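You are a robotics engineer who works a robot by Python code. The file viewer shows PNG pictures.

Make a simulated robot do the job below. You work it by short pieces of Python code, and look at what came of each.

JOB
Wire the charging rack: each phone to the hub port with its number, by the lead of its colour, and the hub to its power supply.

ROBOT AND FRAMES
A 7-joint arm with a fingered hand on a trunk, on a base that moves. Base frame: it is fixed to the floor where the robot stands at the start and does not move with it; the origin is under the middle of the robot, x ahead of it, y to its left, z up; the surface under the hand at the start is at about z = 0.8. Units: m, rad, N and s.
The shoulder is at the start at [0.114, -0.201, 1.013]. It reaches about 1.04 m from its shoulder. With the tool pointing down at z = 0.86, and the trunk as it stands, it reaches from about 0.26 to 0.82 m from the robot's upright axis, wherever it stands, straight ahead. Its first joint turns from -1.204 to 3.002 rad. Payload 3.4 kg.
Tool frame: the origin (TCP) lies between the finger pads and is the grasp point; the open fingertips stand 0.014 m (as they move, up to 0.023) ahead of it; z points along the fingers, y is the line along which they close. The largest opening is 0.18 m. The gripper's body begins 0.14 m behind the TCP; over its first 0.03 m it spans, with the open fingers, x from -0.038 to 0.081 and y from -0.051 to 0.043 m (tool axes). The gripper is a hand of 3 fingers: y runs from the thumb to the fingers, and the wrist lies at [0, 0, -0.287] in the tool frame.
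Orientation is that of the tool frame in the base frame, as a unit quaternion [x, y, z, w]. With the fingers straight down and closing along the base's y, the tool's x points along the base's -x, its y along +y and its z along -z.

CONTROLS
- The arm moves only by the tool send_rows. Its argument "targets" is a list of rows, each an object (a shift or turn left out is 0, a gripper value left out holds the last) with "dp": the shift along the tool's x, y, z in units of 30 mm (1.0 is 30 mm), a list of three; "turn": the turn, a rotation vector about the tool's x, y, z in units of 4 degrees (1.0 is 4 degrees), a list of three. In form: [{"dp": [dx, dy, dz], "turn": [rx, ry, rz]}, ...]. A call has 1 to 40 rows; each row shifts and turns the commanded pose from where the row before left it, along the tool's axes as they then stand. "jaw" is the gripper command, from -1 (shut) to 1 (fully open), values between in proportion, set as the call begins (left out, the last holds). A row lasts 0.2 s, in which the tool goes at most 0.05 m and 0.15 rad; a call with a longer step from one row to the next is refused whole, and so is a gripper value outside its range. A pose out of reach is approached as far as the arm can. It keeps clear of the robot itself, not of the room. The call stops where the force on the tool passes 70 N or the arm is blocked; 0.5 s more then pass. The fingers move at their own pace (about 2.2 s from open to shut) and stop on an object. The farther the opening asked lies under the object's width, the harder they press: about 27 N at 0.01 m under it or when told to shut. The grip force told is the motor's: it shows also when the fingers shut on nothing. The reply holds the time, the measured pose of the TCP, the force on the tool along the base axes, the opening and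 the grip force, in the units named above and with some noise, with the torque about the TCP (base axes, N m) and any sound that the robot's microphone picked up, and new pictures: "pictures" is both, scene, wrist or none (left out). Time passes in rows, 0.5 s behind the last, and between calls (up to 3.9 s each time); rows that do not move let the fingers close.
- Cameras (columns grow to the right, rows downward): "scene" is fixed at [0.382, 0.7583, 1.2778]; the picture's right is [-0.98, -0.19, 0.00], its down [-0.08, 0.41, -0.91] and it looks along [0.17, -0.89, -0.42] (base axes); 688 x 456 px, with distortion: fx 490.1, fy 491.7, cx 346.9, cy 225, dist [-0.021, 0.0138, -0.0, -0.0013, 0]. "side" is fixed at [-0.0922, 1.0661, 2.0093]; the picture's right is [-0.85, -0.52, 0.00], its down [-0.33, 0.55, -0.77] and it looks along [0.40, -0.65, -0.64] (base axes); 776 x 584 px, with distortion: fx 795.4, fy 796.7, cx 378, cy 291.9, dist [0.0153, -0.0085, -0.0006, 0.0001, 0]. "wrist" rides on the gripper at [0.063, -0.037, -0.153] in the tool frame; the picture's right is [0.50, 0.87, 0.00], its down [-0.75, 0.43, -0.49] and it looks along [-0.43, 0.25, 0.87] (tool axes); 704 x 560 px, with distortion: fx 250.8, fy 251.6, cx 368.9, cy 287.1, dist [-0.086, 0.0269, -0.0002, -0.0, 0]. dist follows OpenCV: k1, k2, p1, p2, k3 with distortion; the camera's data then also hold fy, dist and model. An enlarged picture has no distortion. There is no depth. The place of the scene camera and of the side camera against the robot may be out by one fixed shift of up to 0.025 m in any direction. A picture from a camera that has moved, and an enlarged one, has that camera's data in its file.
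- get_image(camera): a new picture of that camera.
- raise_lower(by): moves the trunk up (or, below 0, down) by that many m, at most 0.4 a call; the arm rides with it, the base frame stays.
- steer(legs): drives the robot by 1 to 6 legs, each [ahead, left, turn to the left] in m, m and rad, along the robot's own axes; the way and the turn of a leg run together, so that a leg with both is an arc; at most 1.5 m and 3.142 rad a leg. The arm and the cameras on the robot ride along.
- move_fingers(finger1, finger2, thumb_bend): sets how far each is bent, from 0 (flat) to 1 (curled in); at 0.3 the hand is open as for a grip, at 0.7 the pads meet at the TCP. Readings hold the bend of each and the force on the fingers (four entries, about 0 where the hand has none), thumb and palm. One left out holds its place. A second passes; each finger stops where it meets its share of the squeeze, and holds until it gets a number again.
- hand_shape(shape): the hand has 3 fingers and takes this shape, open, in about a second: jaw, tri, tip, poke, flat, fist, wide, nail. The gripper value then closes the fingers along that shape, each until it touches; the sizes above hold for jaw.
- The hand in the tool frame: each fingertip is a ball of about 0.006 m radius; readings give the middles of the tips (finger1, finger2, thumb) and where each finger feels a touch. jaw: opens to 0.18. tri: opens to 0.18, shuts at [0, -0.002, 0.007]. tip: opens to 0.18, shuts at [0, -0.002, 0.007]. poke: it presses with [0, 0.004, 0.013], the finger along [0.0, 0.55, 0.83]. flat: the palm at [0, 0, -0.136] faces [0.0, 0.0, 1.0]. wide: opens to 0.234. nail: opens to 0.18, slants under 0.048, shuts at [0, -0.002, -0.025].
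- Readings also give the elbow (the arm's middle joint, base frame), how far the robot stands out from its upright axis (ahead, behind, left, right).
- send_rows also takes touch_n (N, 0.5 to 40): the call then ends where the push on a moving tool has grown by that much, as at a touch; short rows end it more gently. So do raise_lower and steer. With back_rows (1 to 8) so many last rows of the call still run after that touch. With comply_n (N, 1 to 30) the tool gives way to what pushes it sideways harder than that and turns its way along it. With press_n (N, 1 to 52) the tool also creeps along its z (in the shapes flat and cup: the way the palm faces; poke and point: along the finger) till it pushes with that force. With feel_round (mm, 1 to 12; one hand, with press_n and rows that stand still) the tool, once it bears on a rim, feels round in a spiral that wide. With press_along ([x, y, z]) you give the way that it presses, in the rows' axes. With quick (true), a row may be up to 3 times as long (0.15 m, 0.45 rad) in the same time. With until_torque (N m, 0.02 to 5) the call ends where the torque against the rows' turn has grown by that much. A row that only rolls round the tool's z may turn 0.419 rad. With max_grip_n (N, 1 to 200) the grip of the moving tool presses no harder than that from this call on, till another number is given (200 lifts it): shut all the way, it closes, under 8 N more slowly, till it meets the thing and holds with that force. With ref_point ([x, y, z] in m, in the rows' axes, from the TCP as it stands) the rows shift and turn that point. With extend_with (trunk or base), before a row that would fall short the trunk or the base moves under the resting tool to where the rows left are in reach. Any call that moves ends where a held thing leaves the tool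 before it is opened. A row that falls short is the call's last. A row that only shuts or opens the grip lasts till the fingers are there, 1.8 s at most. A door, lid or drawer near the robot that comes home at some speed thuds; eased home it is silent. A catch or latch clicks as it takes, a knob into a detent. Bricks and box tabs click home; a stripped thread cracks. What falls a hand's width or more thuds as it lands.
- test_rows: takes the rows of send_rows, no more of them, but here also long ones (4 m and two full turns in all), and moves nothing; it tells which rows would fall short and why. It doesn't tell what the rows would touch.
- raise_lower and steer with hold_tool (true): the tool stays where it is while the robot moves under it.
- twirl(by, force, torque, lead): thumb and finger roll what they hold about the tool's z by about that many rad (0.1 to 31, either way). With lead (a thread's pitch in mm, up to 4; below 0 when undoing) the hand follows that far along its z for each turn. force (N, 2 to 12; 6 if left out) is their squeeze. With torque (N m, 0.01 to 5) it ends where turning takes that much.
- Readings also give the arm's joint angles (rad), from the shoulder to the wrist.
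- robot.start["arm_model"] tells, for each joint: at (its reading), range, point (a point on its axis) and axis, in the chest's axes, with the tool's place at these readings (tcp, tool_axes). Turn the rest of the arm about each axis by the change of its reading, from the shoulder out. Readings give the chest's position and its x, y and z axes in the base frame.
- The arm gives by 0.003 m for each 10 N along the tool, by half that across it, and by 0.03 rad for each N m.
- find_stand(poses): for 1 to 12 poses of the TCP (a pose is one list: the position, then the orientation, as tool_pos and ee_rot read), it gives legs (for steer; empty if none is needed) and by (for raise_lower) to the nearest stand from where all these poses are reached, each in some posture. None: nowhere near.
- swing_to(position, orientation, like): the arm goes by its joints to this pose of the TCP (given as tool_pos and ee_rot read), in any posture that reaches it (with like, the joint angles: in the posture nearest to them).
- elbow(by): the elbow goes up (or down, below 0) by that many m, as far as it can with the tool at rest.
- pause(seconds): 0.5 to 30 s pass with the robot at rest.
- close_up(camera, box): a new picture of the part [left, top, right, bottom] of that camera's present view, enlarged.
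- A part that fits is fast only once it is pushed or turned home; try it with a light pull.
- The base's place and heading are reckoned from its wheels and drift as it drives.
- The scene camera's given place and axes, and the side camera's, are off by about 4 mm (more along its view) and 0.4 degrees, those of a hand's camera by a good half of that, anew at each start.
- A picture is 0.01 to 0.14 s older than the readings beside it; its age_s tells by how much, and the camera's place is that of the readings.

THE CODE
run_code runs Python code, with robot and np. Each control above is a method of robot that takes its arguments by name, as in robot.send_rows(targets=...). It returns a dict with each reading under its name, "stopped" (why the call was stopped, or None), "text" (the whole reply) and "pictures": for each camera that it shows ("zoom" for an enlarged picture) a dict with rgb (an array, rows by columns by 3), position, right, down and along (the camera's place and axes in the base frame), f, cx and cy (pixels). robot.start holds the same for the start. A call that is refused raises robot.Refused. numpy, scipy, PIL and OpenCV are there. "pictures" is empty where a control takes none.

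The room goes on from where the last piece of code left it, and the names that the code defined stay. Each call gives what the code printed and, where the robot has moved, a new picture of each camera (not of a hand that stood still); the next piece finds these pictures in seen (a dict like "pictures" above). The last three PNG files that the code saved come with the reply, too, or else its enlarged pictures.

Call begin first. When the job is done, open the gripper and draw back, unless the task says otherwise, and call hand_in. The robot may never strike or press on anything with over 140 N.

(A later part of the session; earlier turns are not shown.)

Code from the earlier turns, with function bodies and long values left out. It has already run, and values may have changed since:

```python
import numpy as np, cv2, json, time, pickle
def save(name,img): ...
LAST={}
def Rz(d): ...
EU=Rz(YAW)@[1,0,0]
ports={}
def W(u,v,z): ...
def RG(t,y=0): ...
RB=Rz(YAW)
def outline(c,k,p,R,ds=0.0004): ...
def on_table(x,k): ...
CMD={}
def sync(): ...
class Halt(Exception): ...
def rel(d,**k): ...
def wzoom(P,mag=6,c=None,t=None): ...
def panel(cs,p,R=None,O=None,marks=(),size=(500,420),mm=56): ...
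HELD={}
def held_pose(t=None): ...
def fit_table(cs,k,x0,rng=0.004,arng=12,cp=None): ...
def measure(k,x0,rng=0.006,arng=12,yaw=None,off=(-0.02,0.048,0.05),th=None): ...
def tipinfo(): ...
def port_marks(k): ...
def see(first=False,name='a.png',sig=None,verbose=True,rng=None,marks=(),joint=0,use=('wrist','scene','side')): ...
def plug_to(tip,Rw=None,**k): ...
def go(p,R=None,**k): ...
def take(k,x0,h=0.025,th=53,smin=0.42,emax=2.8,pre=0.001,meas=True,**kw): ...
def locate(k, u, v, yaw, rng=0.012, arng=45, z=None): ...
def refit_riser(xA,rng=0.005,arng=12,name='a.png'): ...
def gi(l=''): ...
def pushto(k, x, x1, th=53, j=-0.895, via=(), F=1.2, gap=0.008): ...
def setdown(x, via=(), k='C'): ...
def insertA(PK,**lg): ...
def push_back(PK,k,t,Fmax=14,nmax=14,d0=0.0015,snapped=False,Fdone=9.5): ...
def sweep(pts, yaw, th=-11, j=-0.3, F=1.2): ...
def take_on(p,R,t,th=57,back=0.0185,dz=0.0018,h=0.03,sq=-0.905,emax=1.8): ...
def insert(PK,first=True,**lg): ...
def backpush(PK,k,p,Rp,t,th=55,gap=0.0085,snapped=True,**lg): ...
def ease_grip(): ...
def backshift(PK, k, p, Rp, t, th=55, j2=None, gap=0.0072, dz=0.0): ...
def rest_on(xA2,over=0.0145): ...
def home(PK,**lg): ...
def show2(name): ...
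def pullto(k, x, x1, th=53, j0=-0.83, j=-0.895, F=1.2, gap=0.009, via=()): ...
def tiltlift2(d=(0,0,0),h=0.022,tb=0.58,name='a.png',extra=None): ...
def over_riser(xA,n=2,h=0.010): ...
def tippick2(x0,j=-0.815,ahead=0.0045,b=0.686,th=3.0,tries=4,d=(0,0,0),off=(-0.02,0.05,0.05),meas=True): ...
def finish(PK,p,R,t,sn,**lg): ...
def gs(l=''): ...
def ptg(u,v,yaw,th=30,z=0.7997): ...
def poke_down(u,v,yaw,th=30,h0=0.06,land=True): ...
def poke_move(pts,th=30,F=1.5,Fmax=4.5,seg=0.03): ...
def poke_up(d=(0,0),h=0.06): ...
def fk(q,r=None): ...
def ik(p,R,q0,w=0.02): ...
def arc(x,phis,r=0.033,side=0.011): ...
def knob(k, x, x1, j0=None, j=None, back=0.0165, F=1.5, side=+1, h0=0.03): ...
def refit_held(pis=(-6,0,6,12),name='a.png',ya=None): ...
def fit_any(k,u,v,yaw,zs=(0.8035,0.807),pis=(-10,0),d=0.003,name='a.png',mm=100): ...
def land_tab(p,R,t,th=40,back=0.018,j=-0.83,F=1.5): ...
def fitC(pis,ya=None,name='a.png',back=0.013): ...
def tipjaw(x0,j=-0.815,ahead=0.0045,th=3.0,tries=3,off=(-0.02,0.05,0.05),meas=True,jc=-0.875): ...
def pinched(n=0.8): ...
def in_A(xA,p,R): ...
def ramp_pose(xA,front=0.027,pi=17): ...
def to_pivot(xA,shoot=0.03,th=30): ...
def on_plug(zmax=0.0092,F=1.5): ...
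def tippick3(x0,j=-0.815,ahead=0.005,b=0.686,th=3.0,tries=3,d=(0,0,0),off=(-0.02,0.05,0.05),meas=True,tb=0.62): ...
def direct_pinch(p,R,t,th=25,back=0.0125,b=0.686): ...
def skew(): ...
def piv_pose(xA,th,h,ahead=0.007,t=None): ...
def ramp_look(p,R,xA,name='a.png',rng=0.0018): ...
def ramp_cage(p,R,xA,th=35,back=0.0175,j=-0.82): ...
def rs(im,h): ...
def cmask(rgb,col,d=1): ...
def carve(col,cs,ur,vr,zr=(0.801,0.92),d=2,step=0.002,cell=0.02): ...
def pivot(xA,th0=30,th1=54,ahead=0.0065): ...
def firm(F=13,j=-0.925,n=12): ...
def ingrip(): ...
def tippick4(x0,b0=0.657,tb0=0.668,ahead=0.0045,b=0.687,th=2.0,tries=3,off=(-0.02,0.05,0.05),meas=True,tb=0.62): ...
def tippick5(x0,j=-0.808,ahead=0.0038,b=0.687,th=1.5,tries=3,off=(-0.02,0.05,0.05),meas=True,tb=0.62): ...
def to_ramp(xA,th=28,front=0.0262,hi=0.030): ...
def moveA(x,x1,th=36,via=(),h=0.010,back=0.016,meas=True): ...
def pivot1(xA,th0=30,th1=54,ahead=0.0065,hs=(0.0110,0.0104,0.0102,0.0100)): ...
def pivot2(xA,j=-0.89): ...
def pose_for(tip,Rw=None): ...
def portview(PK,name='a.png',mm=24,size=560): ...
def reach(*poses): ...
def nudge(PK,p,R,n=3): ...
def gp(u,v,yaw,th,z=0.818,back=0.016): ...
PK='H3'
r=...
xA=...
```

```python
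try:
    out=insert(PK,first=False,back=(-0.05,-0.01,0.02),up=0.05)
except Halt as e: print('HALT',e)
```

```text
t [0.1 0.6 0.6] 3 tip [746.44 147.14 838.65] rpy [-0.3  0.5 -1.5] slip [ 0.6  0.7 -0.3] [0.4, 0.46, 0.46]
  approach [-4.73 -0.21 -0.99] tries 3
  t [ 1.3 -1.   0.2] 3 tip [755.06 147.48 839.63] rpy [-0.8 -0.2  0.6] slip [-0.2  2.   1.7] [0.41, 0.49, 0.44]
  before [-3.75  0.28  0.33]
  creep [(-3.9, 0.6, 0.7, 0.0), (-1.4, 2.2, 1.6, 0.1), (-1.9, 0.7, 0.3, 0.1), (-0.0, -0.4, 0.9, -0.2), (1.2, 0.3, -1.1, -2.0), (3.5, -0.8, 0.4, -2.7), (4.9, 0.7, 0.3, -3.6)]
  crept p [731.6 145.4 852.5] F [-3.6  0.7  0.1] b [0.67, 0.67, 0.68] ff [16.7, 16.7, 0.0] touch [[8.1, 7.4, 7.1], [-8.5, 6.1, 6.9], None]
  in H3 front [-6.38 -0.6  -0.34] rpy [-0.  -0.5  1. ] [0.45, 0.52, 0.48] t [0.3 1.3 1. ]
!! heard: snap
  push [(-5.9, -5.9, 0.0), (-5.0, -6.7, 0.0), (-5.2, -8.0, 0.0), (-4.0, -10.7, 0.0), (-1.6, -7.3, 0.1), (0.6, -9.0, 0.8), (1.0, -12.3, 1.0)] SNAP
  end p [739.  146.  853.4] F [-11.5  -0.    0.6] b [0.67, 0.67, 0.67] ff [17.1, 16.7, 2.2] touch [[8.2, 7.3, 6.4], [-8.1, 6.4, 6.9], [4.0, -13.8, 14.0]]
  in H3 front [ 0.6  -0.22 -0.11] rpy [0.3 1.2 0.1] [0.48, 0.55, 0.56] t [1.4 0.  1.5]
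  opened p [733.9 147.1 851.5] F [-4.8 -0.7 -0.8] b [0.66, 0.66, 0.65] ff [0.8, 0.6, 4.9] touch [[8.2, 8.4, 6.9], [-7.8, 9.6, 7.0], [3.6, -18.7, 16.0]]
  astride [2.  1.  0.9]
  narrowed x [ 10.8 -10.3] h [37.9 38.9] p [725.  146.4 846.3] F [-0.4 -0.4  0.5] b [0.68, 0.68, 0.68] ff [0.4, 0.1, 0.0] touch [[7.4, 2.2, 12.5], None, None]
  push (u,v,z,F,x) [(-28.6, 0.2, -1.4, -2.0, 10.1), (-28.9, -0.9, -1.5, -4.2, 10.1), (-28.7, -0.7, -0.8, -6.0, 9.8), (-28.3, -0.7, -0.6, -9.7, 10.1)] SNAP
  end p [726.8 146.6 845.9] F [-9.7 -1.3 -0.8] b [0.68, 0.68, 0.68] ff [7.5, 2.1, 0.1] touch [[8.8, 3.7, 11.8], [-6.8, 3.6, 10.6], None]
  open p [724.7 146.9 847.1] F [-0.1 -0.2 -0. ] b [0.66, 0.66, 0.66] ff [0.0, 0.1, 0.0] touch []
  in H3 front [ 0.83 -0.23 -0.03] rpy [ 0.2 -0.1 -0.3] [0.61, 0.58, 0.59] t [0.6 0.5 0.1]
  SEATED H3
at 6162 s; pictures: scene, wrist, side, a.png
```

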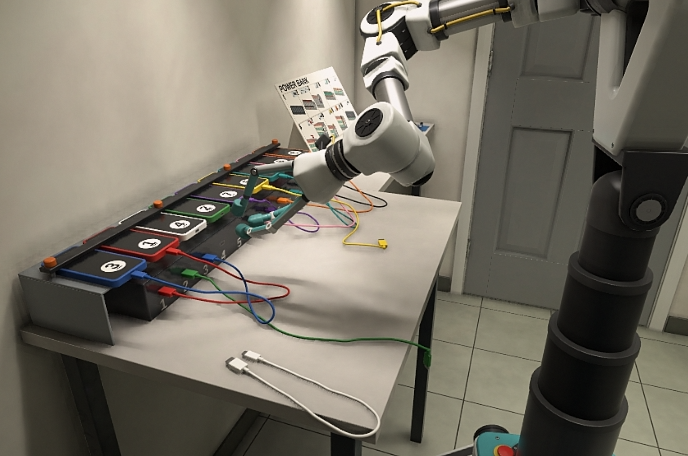

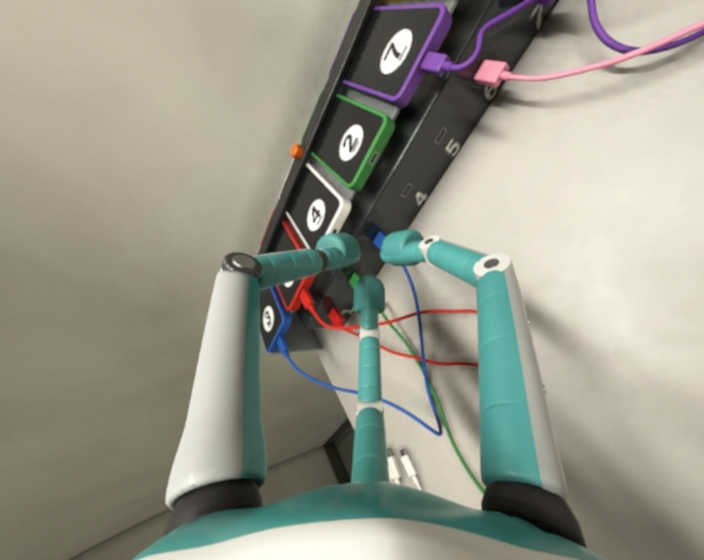

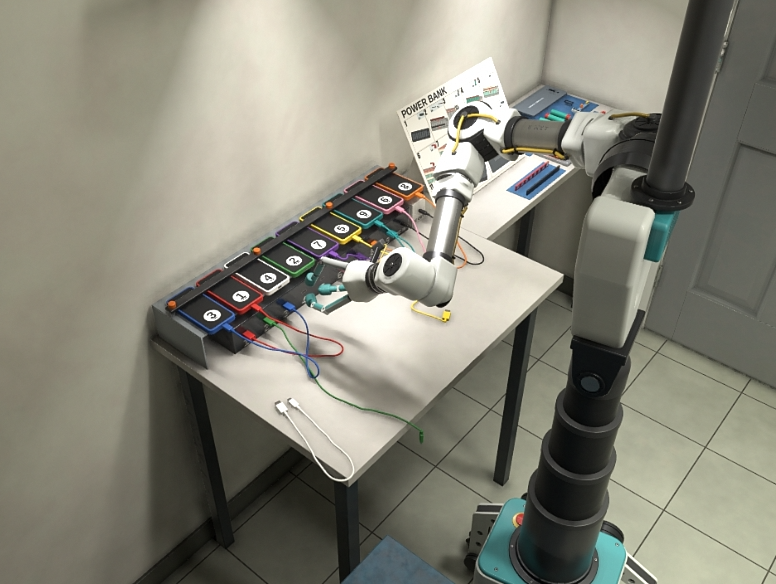

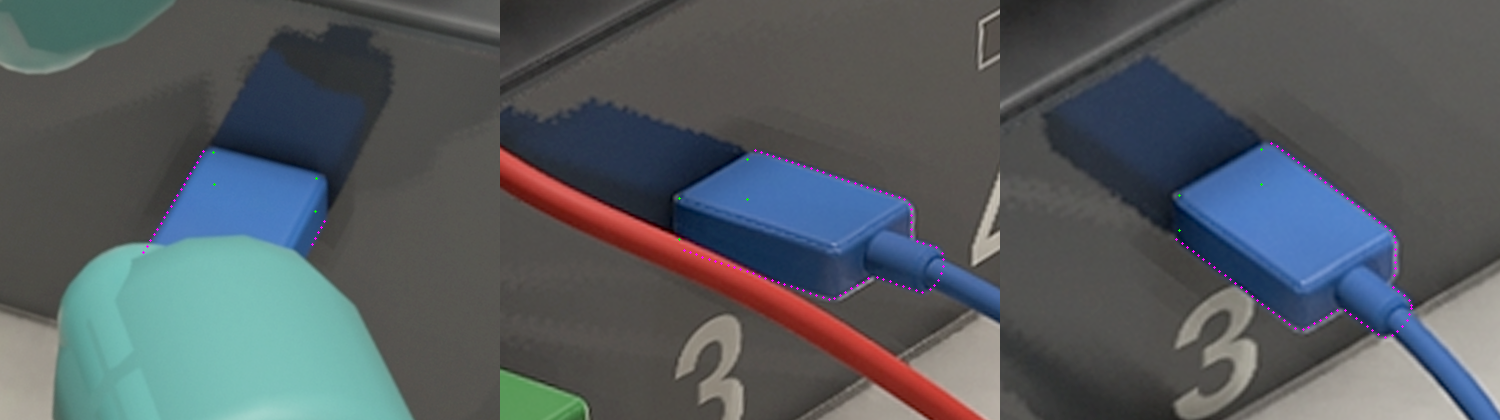

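```python
PK='white'
try:
    go(W(0.62,0.22,0.96),RG(35,-5),step=0.015,w=0)
    go(W(0.565,0.385,0.885),RG(25,-10),step=0.015)
    xC,s=locate('C',0.575,0.32,-8,0.012,25)
    xW,s2=locate('A',0.585,0.345,-15,0.012,25)
    save('a.png',wzoom(W(0.57,0.32,0.803),2.5)['rgb']); print(LAST['joint angles'])
except Halt as e: print('HALT',e)
```

```text
locate C [572.7 319.8  -8.1] 0.53
locate A [582.  343.  -16.4] 0.52
[1.244, -0.279, -1.759, 1.283, 0.885, -1.588, -1.11]
at 6167 s; pictures: scene, wrist, side, a.png
```

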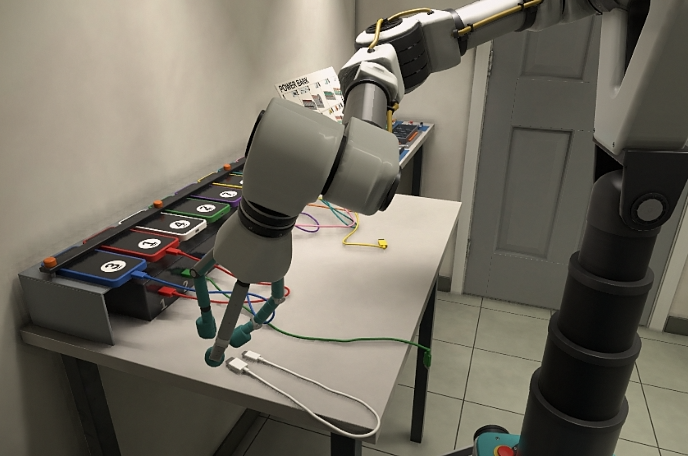

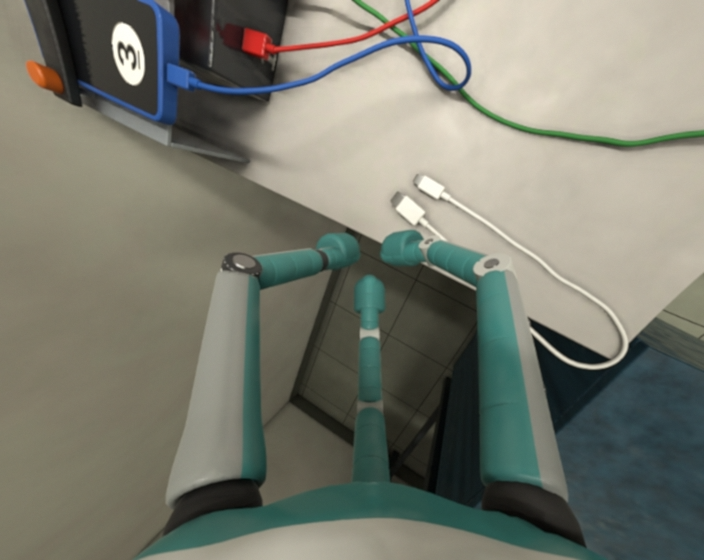

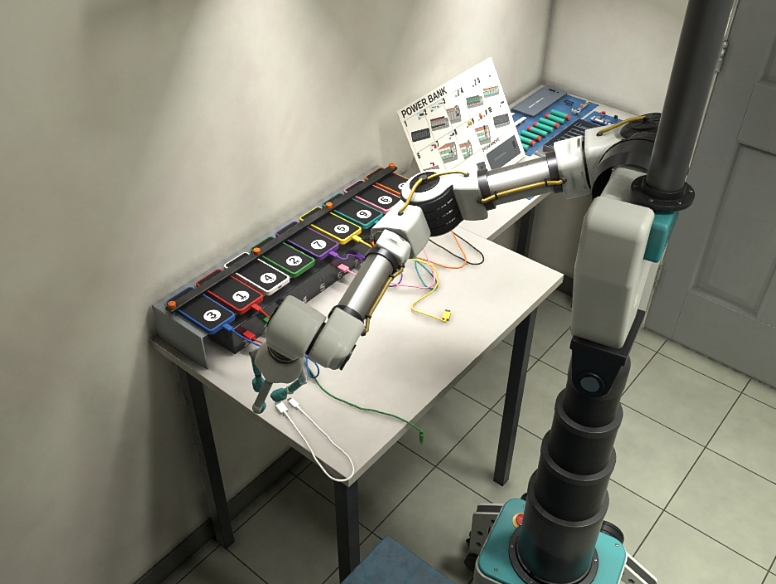

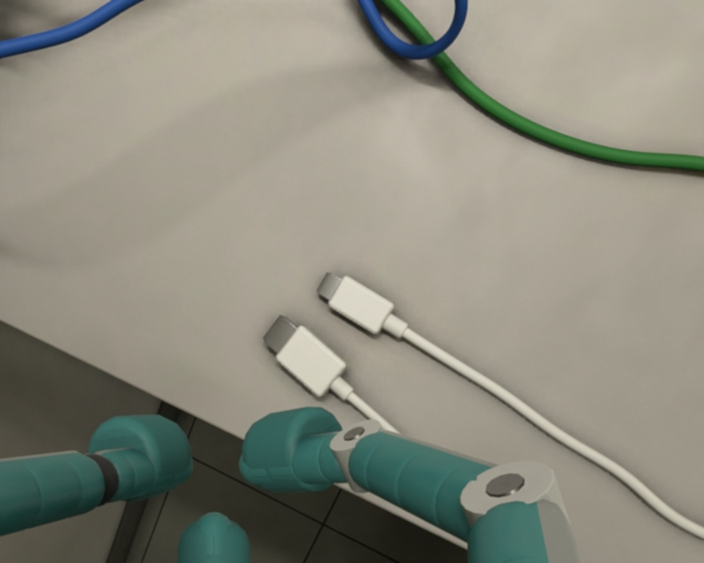

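```python
try:
    pushto('A',xW,[0.637,0.354,0],th=45,via=([0.592,0.349,-4],))
    go(W(0.575,0.39,0.875),RG(15,-5),step=0.012)
    xC,s=locate('C',xC[0],xC[1],xC[2],0.012,25)
    xW,s2=locate('A',0.637,0.354,0,0.015,30)
    save('a.png',wzoom(W(0.59,0.33,0.803),2.5)['rgb'])
except Halt as e: print('HALT',e)
```

```text
astride [-0.2 -0.7  0.6] x [10.2 -9.9] h [7.9 8.2]
  pushed x [ 8.8 -9.9] h [6.9 7.9] p [606.7 353.4 816.1] F [-0.4  0.2  0.9] b [0.68, 0.68, 0.68] ff [1.1, 0.1, 0.1] touch [[6.3, 8.7, 13.9], None, None]
locate C [575.5 319.5   1.3] 0.22
locate A [637.3 350.2  -7.5] 0.49
at 6186 s; pictures: scene, wrist, side, a.png
```

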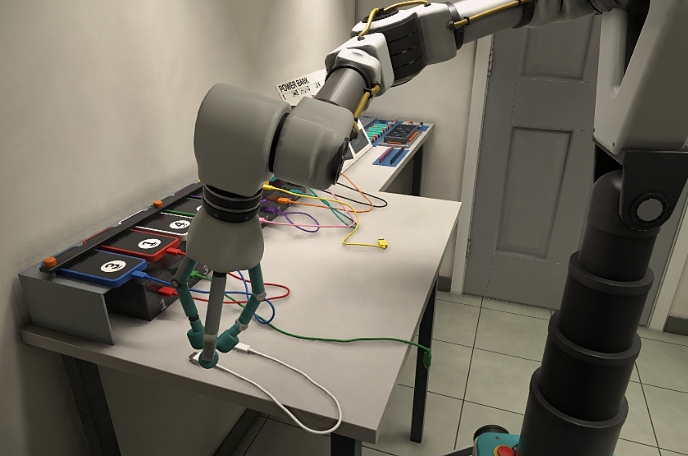

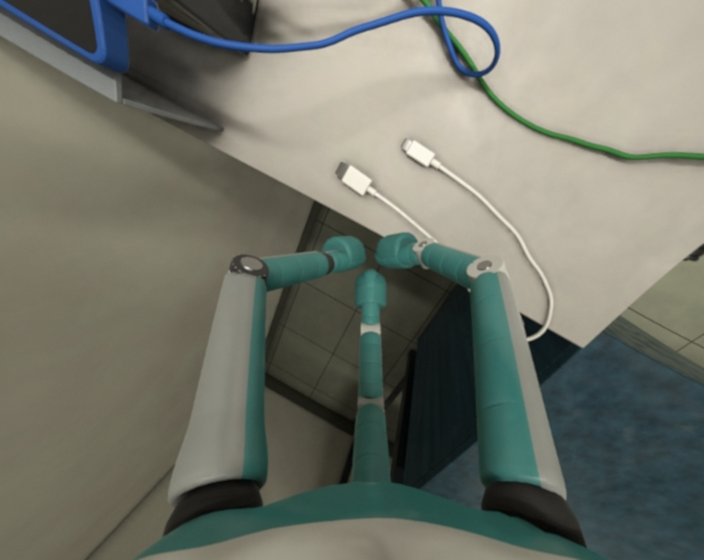

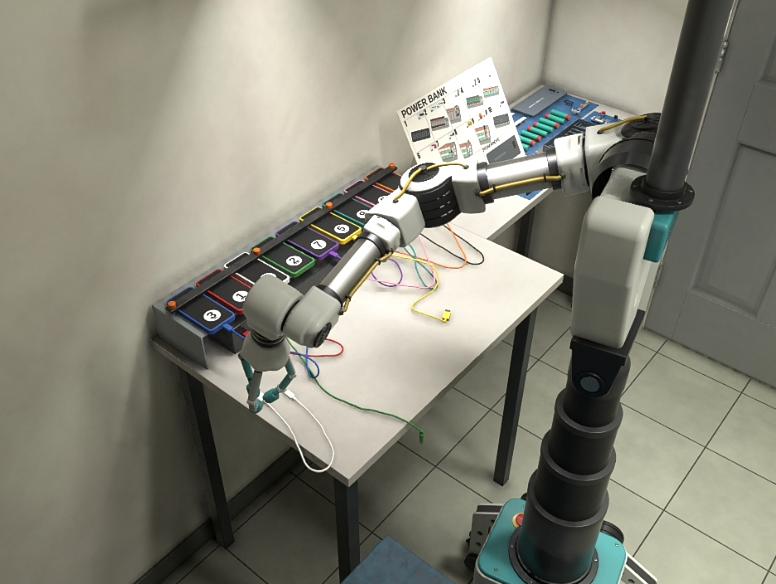

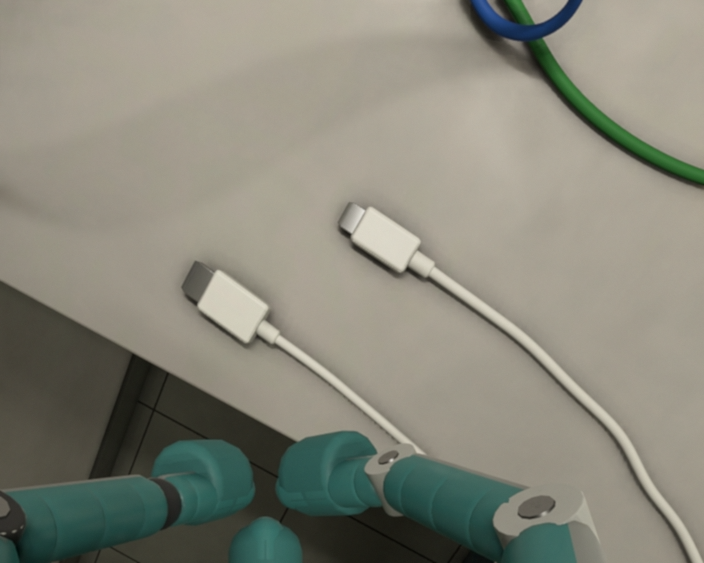

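```python
try:
    xC,s=locate('C',0.598,0.308,-10,0.015,20)
    if s>0.42:
        out=tippick5(xC)
        ingrip(); print('skew',skew())
except Halt as e:
    print('HALT',e)
```

```text
locate C [596.9 308.6  -4.9] 0.53
fit C [596.5 309.   -5.1] 0.51
  refit [ 0.7 -0.3  0.1] 0.46
  landed [-0.3 -1.   0.1] x [ 13.  -13.1] h [ 9.8 10. ]
  touch p [585.2 308.8 816.5] F [ 0.5 -0.3  0.6] b [0.67, 0.66, 0.66] ff [0.0, 0.0, 1.0] touch [None, None, [1.2, -14.2, 12.8]]
no sockets seen
  tilt [ 6.6 14.3 -5.2] [0.48, 0.42, 0.38] tips in plug frame [[-16.6, -14.5, 2.4], [-17.2, 11.4, -0.6], [4.4, -1.0, 6.1]]
  state tips [[13.0, 6.5, 6.9], [-13.1, 7.1, 6.6], [0.0, -15.1, 7.5]] ff [0.1, 0.0, 2.5] w 0.0171 gf 0.1 F [1.1 0.1 1.8] touch [None, None, [-0.3, -12.0, 10.8]]
  closed x [ 10.3 -10.4] h [7.9 7.6] p [585.3 308.6 815.4] F [ 0.4 -0.1  3. ] b [0.68, 0.68, 0.66] ff [5.4, 5.3, 2.5] touch [[5.7, 6.3, 9.2], [-6.8, 5.0, 7.7], [0.2, -11.9, 10.3]]
  up x [ 10.3 -11.4] h [11.5 11.5] p [585.3 308.4 818.9] F [-0.2 -0.1 -0. ] b [0.68, 0.67, 0.66] ff [3.4, 3.3, 0.3] touch [[6.0, 6.5, 7.4], [-6.3, 6.3, 7.8], [-0.4, -9.3, 10.8]]
  up x [ 10.3 -10.9] h [31.4 29.9] p [586.8 310.1 836.5] F [0.2 0.3 0. ] b [0.68, 0.67, 0.62] ff [3.7, 3.7, 0.0] touch [[6.6, 6.5, 6.6], [-5.8, 6.6, 7.2], None]
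no sockets seen
  t [0. 0. 0.] 0 tip [601.69 311.43 823.65] rpy [-1.1 10.7  2.6] slip [-1.8  1.7 -1.3] [0.41, 0.3, 0.2]
  grip [-14.1   0.3   2.9]
  grip [-14.1   0.3   2.9] 12.2
skew 8.1395983401179
at 6214 s; pictures: scene, wrist, side, a.png
```

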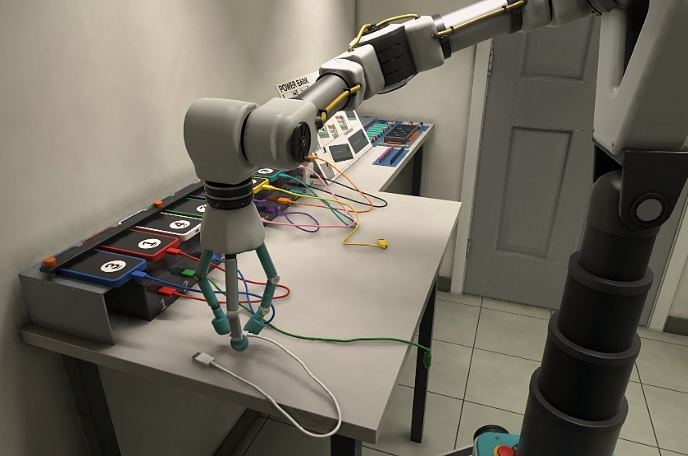

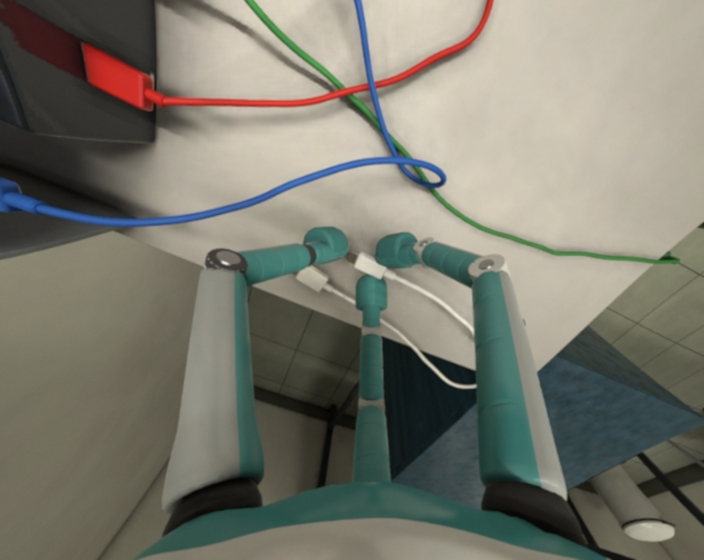

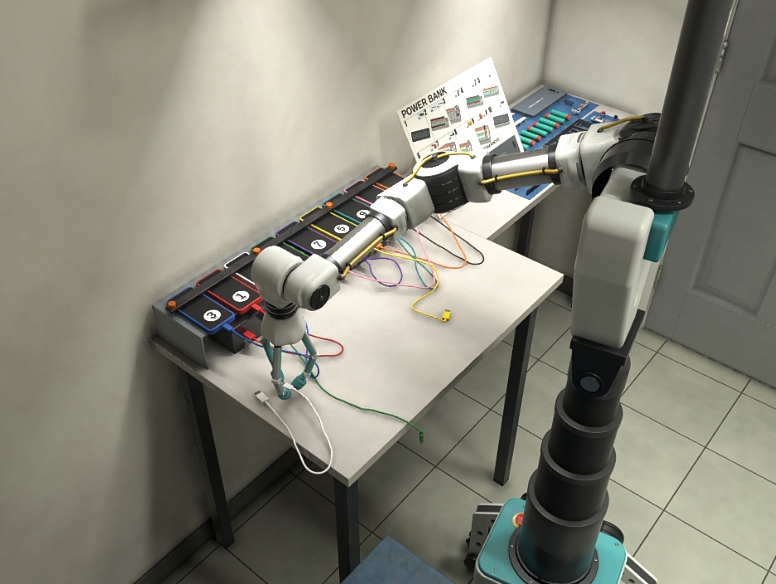

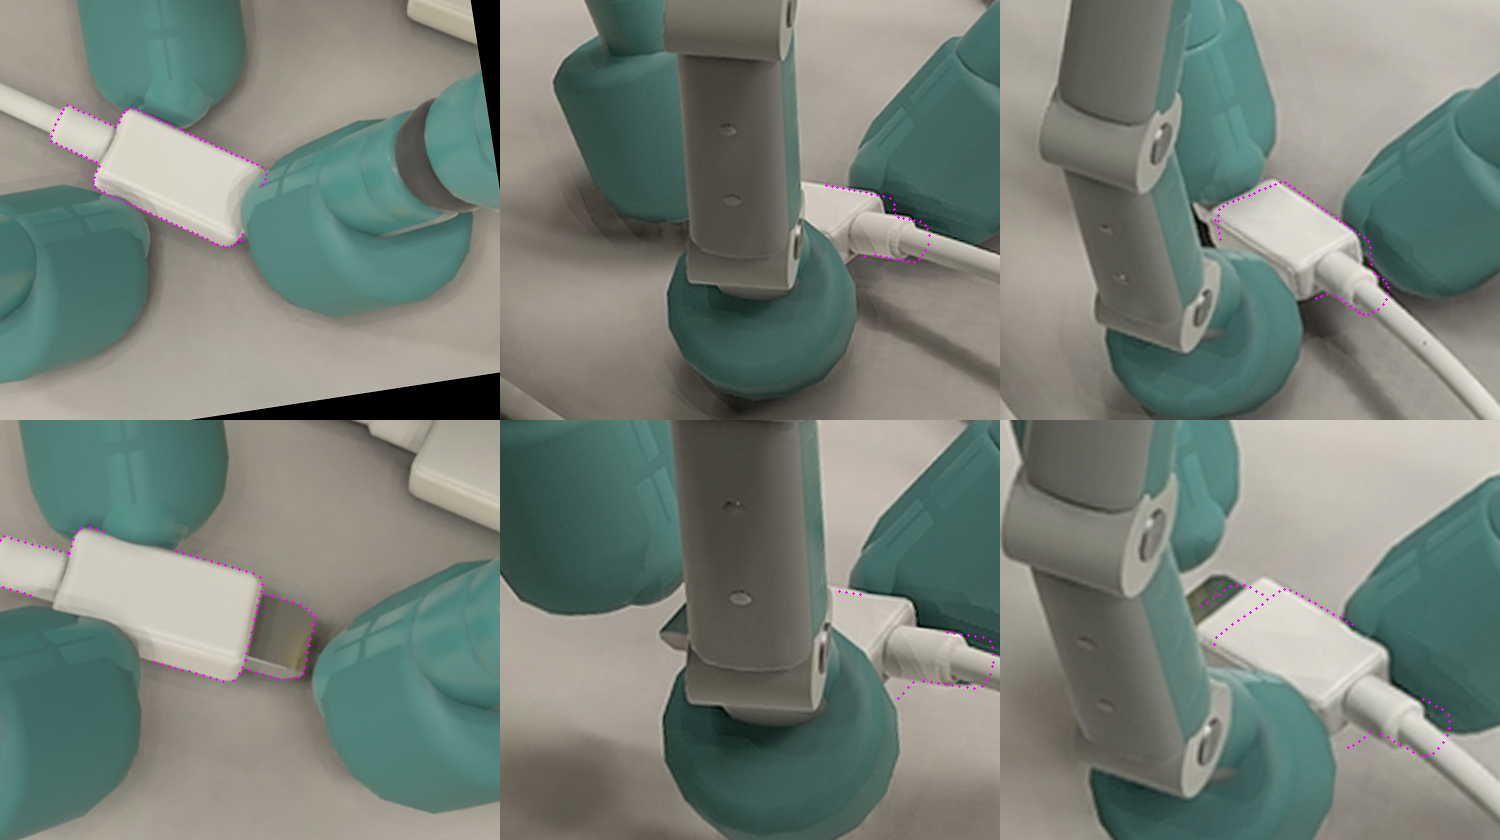

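```python
try:
    HELD['p']=HELD['G']+HELD['R']@[0.0168,0,-0.002]; HELD['t']=W(0.0012,0.0005,0.0008)
    xW=to_pivot(xW,shoot=0)
    print(xW); ingrip(); gi('now'); print('skew',skew())
except Halt as e:
    print('HALT',e)
```

```text
over x [ 10.3 -10.9] y [  4.8   5.8 -24.4] ff [3.6, 3.8, 0.0] w 0.0163 touch [[6.4, 6.0, 5.8], [-6.1, 6.9, 7.1], None]
no sockets seen
  t [1.2 0.5 0.8] 0 tip [665.04 349.69 826.64] rpy [ -9.7 -15.2  -7.4] slip [-2.   0.9 -1.6] [0.43, 0.49, 0.46]
  riser [635.9 350.1 -19. ] 0.34
  pinch in A frame [ 6.6  4.3 24.1] tail [-5.1  2.4 17.8] grip [-14.9  -0.9   2.8] theta 14.9
[  0.6359   0.3501 -18.9754]
  grip [-14.9  -0.9   2.8] 14.9
now tips [[10.3, 4.8, 5.3], [-10.9, 5.8, 6.8], [0.2, -24.4, 7.5]] ff [3.6, 3.8, 0.0] w 0.0163 gf 3.7 F [ 0.2 -0.1  0. ] touch [[6.4, 6.0, 5.8], [-6.1, 6.9, 7.1], None]
skew 8.364367582948177
at 6218 s; pictures: scene, wrist, side, a.png
```

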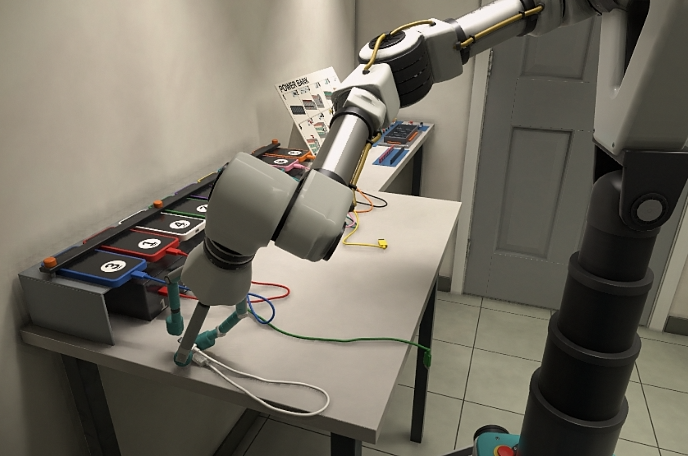

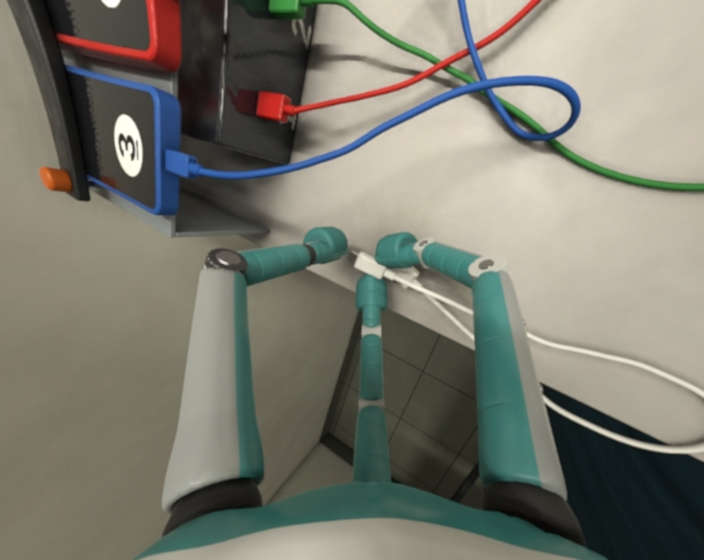

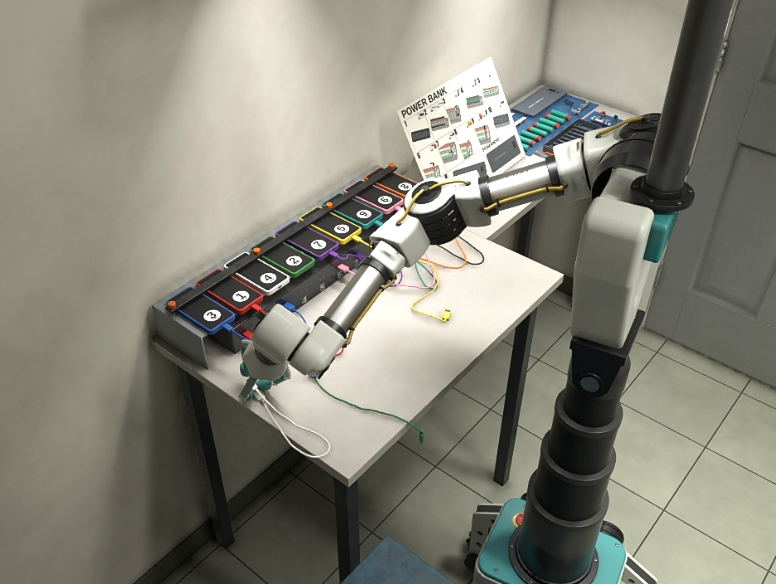

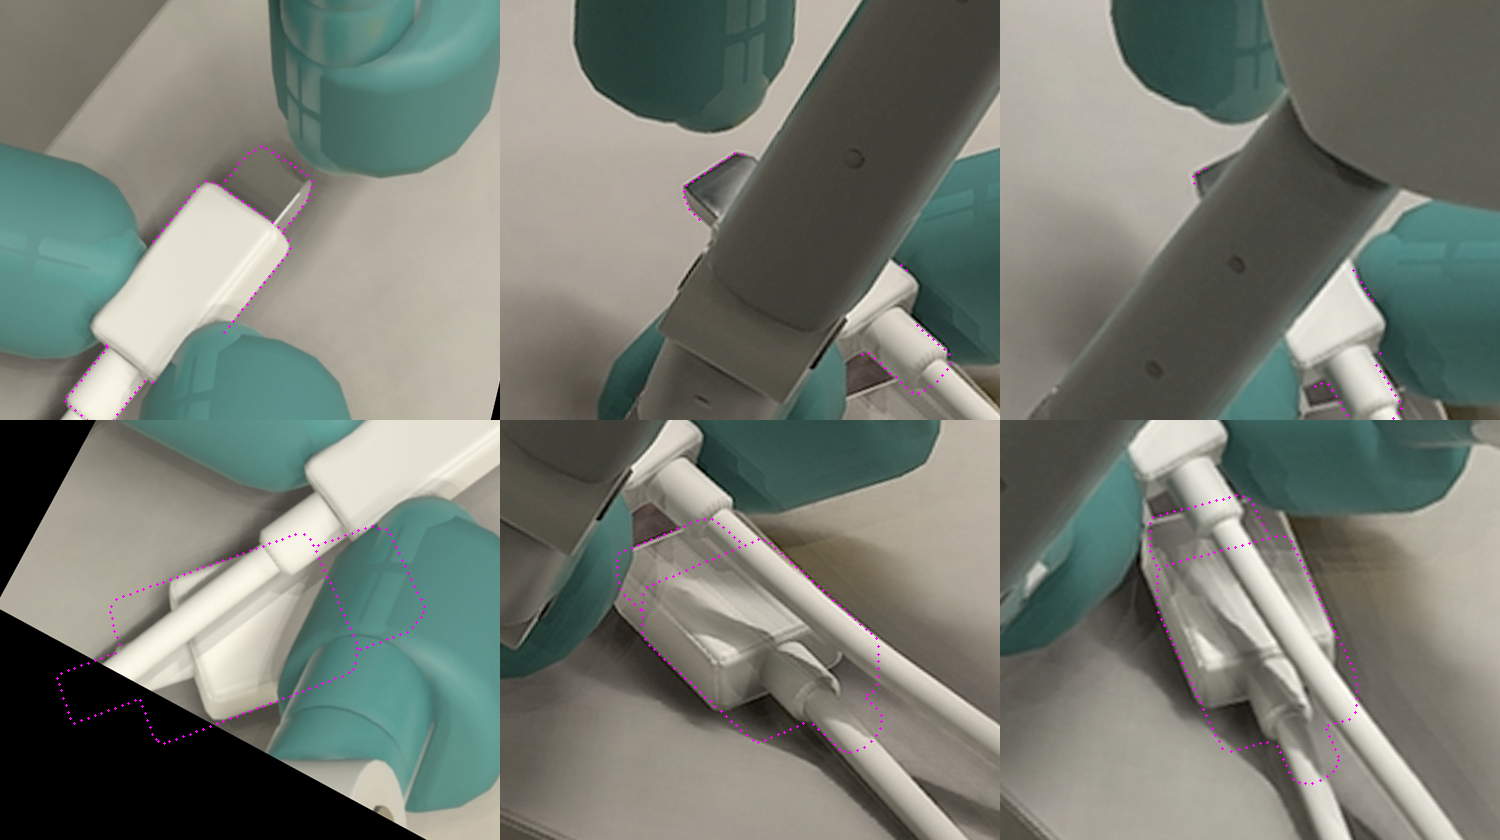

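```python
xW,s=refit_riser(np.array([0.645,0.349,-12]),0.006,12); p,R=held_pose(HELD['t']); _=in_A(xW,p,R)
```

```text
riser [642.2 347.3 -21.3] 0.52
  pinch in A frame [-0.5  5.  24.1] tail [-12.1   2.5  17.8] grip [-14.9  -0.9   2.8] theta 14.9
at 6218 s; pictures: a.png
```

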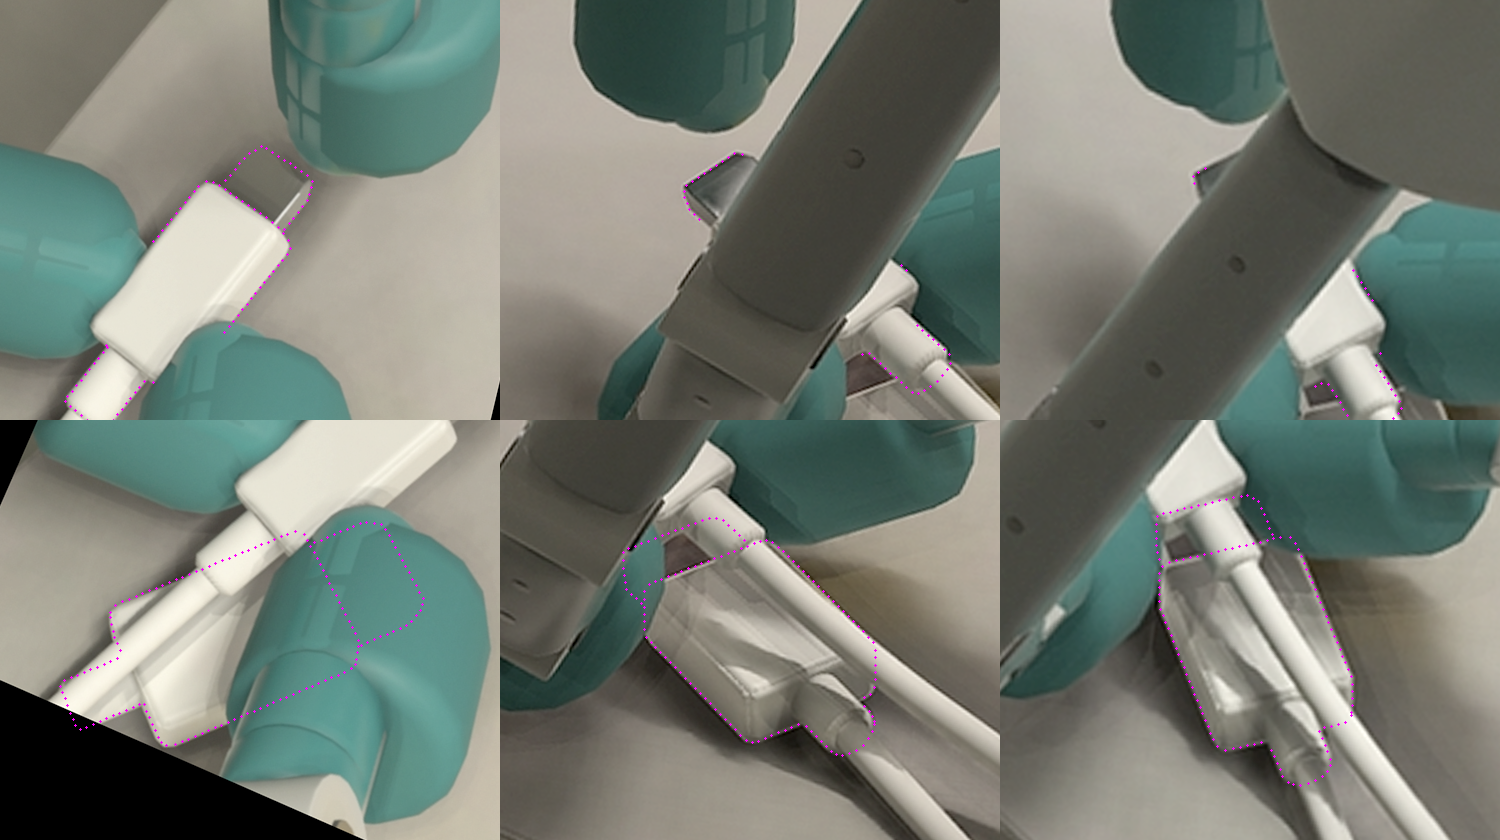

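```python
try:
    xq=xW+[0,0,6]
    pg,Rg=piv_pose(xq,30,0.018,0.007,HELD['t']); go(pg,Rg,step=0.003); pinched()
    p,R,tip=see(True,None,rng=0.002,sig=(2,2,2,5,8,6)); xW,s=refit_riser(xW,0.005,8); g,tl=in_A(xW,p,R)
    if s>0.45 and abs(g[0]-0.006)<0.005:
        p,R=pivot1(xW+[0,0,5],hs=(0.0112,0.0105,0.0101,0.0098)); gi('now'); print('skew',skew())
except Halt as e:
    print('HALT',e)
```

```text
no sockets seen
  t [1.2 0.5 0.8] 0 tip [669.23 342.5  823.22] rpy [-14.3 -13.3 -14.6] slip [0.3 0.8 0.5] [0.45, 0.48, 0.47]
  riser [643.5 346.9 -23.4] 0.49
  pinch in A frame [ 3.9  1.7 20.6] tail [-8.   1.  15.5] grip [-15.3  -1.6   1.9] theta 16.6
  lean x [10.  -7.3] h [ 8.5 11.9] p [649.9 341.5 818.2] F [ 0.1 -0.2  0.5] b [0.67, 0.69, 0.62] ff [1.5, 1.6, 0.0] touch [[6.3, 7.2, 7.2], [-5.8, 6.7, 6.0], None]
!! out of reach, approached as far as the arm can: row 2 (row 2: joint 2 at its end (1 is at the shoulder); short by 0.001 m and 0.07 rad)
HALT reach
at 6228 s; pictures: scene, wrist, side, a.png
```

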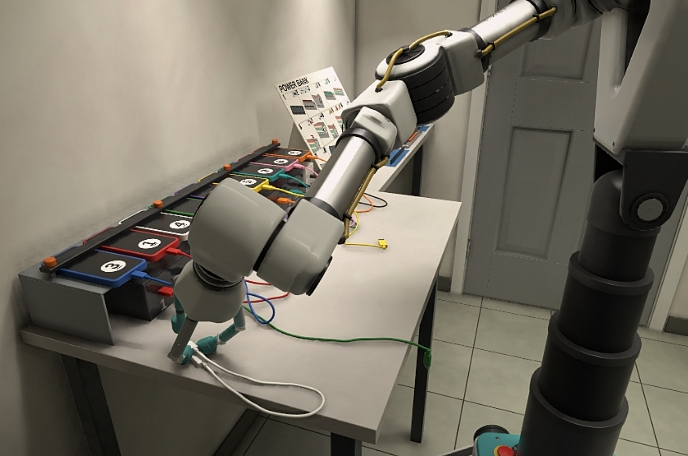

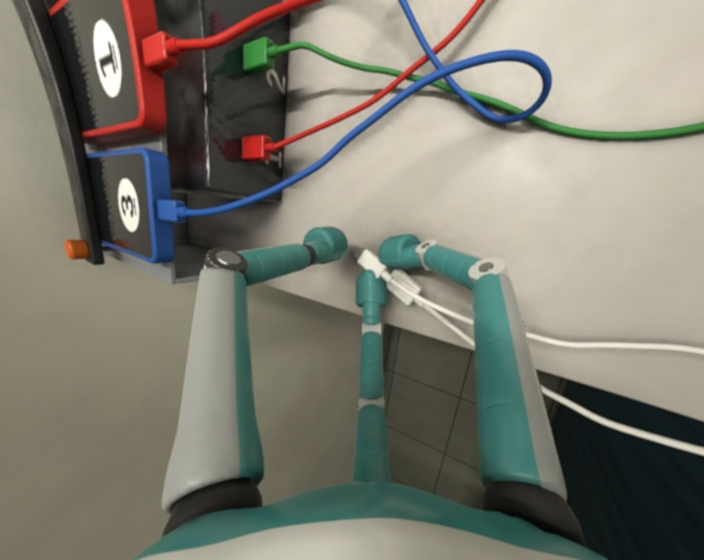

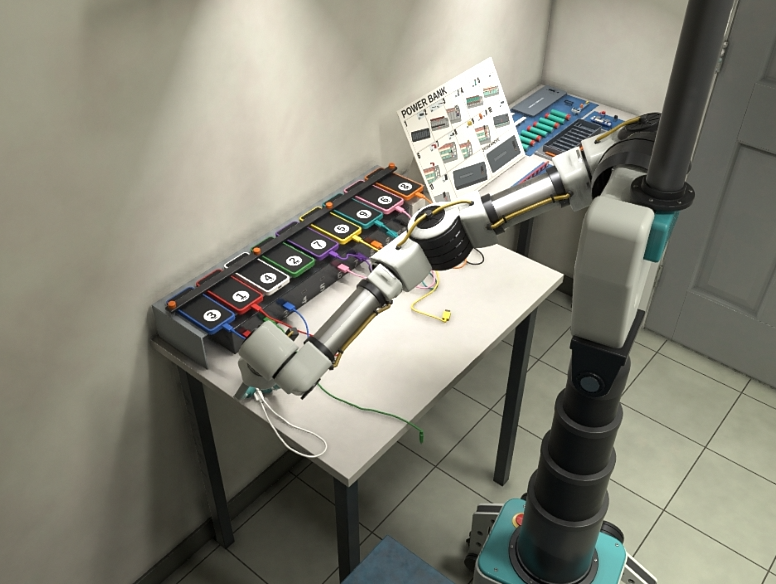

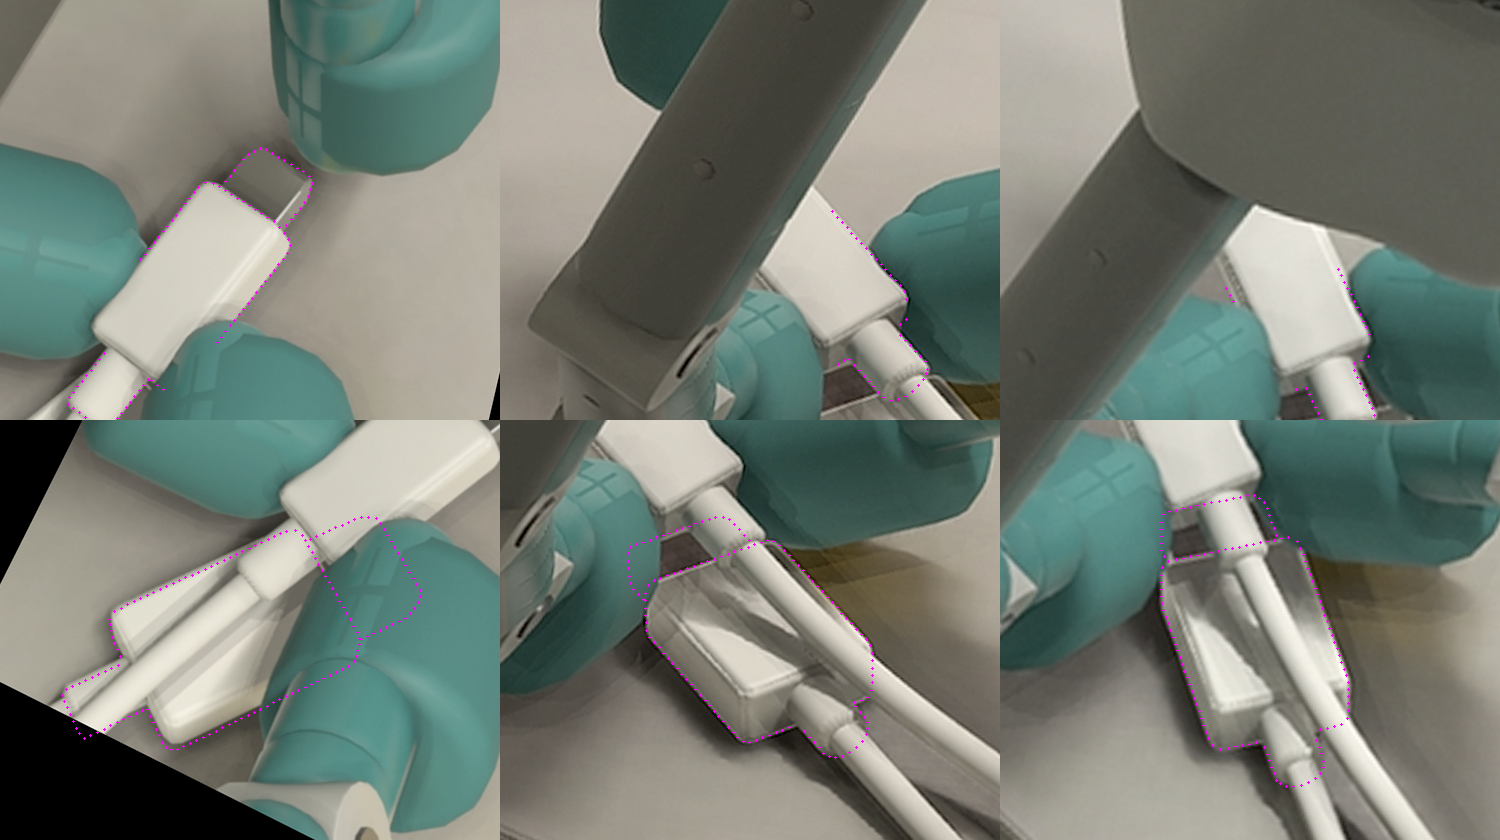

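```python
sync(); gi('now'); print(tipinfo(), LAST['joint angles'],LAST['elbow'])
p0=CMD['p'].copy(); R0=CMD['R'].copy(); G=np.array([0,0.006,0.007]); g=p0+R0@G
for y in (-26,-20,-15,-10):
    print(y,reach((g-RG(42,y)@G,RG(42,y)),(g-RG(55,y)@G,RG(55,y))))
q,e=ik(g-RG(55,-22)@G,RG(55,-22),LAST['joint angles']); print(np.round(q,2),e)
```

```text
now tips [[10.0, 8.1, 6.8], [-7.0, 6.7, 4.6], [0.2, -24.4, 7.5]] ff [1.6, 1.7, 0.1] w 0.0189 gf 1.4 F [ 0.  0. -0.] touch [[5.7, 8.0, 7.0], [-5.2, 6.3, 6.1], None]
x [10. -7.] h [ 8.7 11.4] [1.121, -0.407, -1.841, 0.796, 0.773, -1.506, -1.037] [0.4047, 0.0149, 1.1575]
-26 would fall short: row 1, 2, 3 (row 1: joint 2 at its end (1 is at the shoulder); short by 0.002 m and 0.14 rad; the last pose is in reach with the trunk moved by -0.15 m; with extend_with the robot looks for a place from which the rows are in reach)
-20 would fall short: row 4 (row 4: joint 2 at its end (1 is at the shoulder); short by 0.003 m and 0.105 rad; the last pose is in reach with the trunk moved by -0.1 m; with extend_with the robot looks for a place from which the rows are in reach)
-15 every row is in reach
-10 every row is in reach
[ 0.93 -0.4  -1.89  0.8   0.28 -1.61 -1.  ] 0.14748022879096648
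at 6232 s; pictures: scene, wrist, side
```

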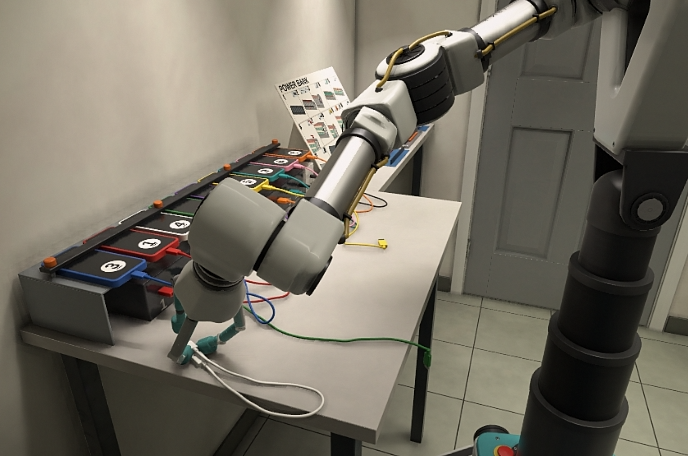

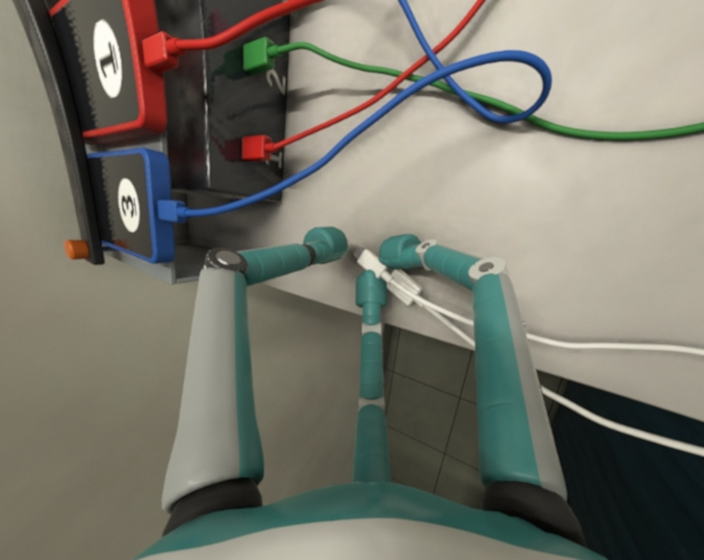

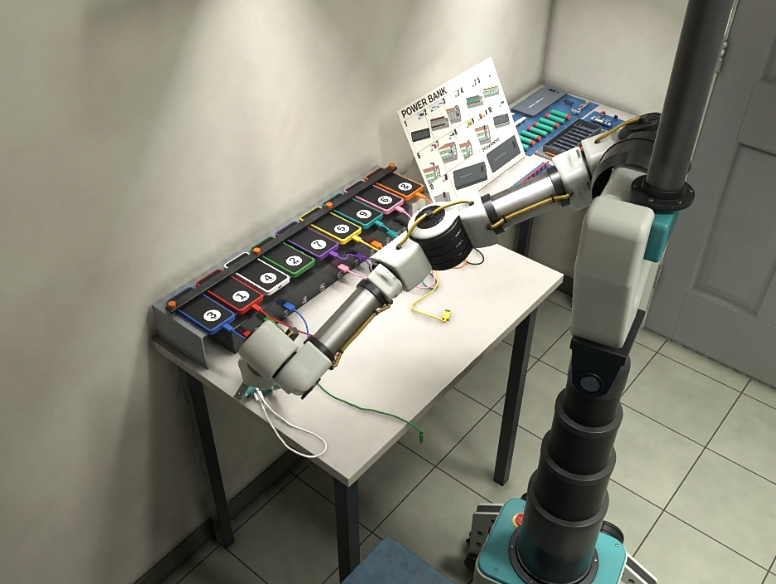

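```python
out=fitC((20,30,40),back=0.017); ingrip(); xW,s=refit_riser(xW,0.005,8); p,R=held_pose(HELD['t']); _=in_A(xW,p,R)
```

```text
no sockets seen
   20 0.84 [  0.   -7.1 -31.5] [(174, 0.35), (69, 0.28), (19, 0.11)] [-17.   -3.1   0.7] theta 26.7
   30 1.17 [  4.9   6.  -26.6] [(175, 0.42), (57, 0.37), (14, 0.25)] [-17.7  -2.6  -0.4] theta 39.9
   40 1.17 [  5.    6.2 -26.5] [(176, 0.42), (57, 0.37), (14, 0.25)] [-17.7  -2.6  -0.4] theta 40.1
  grip [-17.7  -2.6  -0.4] 39.9
  riser [641.9 348.4 -28. ] 0.48
  pinch in A frame [ 7.8 -4.1  9.5] tail [-2.5 -1.8 11.2] grip [-17.7  -2.6  -0.4] theta 39.9
at 6236 s; pictures: a.png
```

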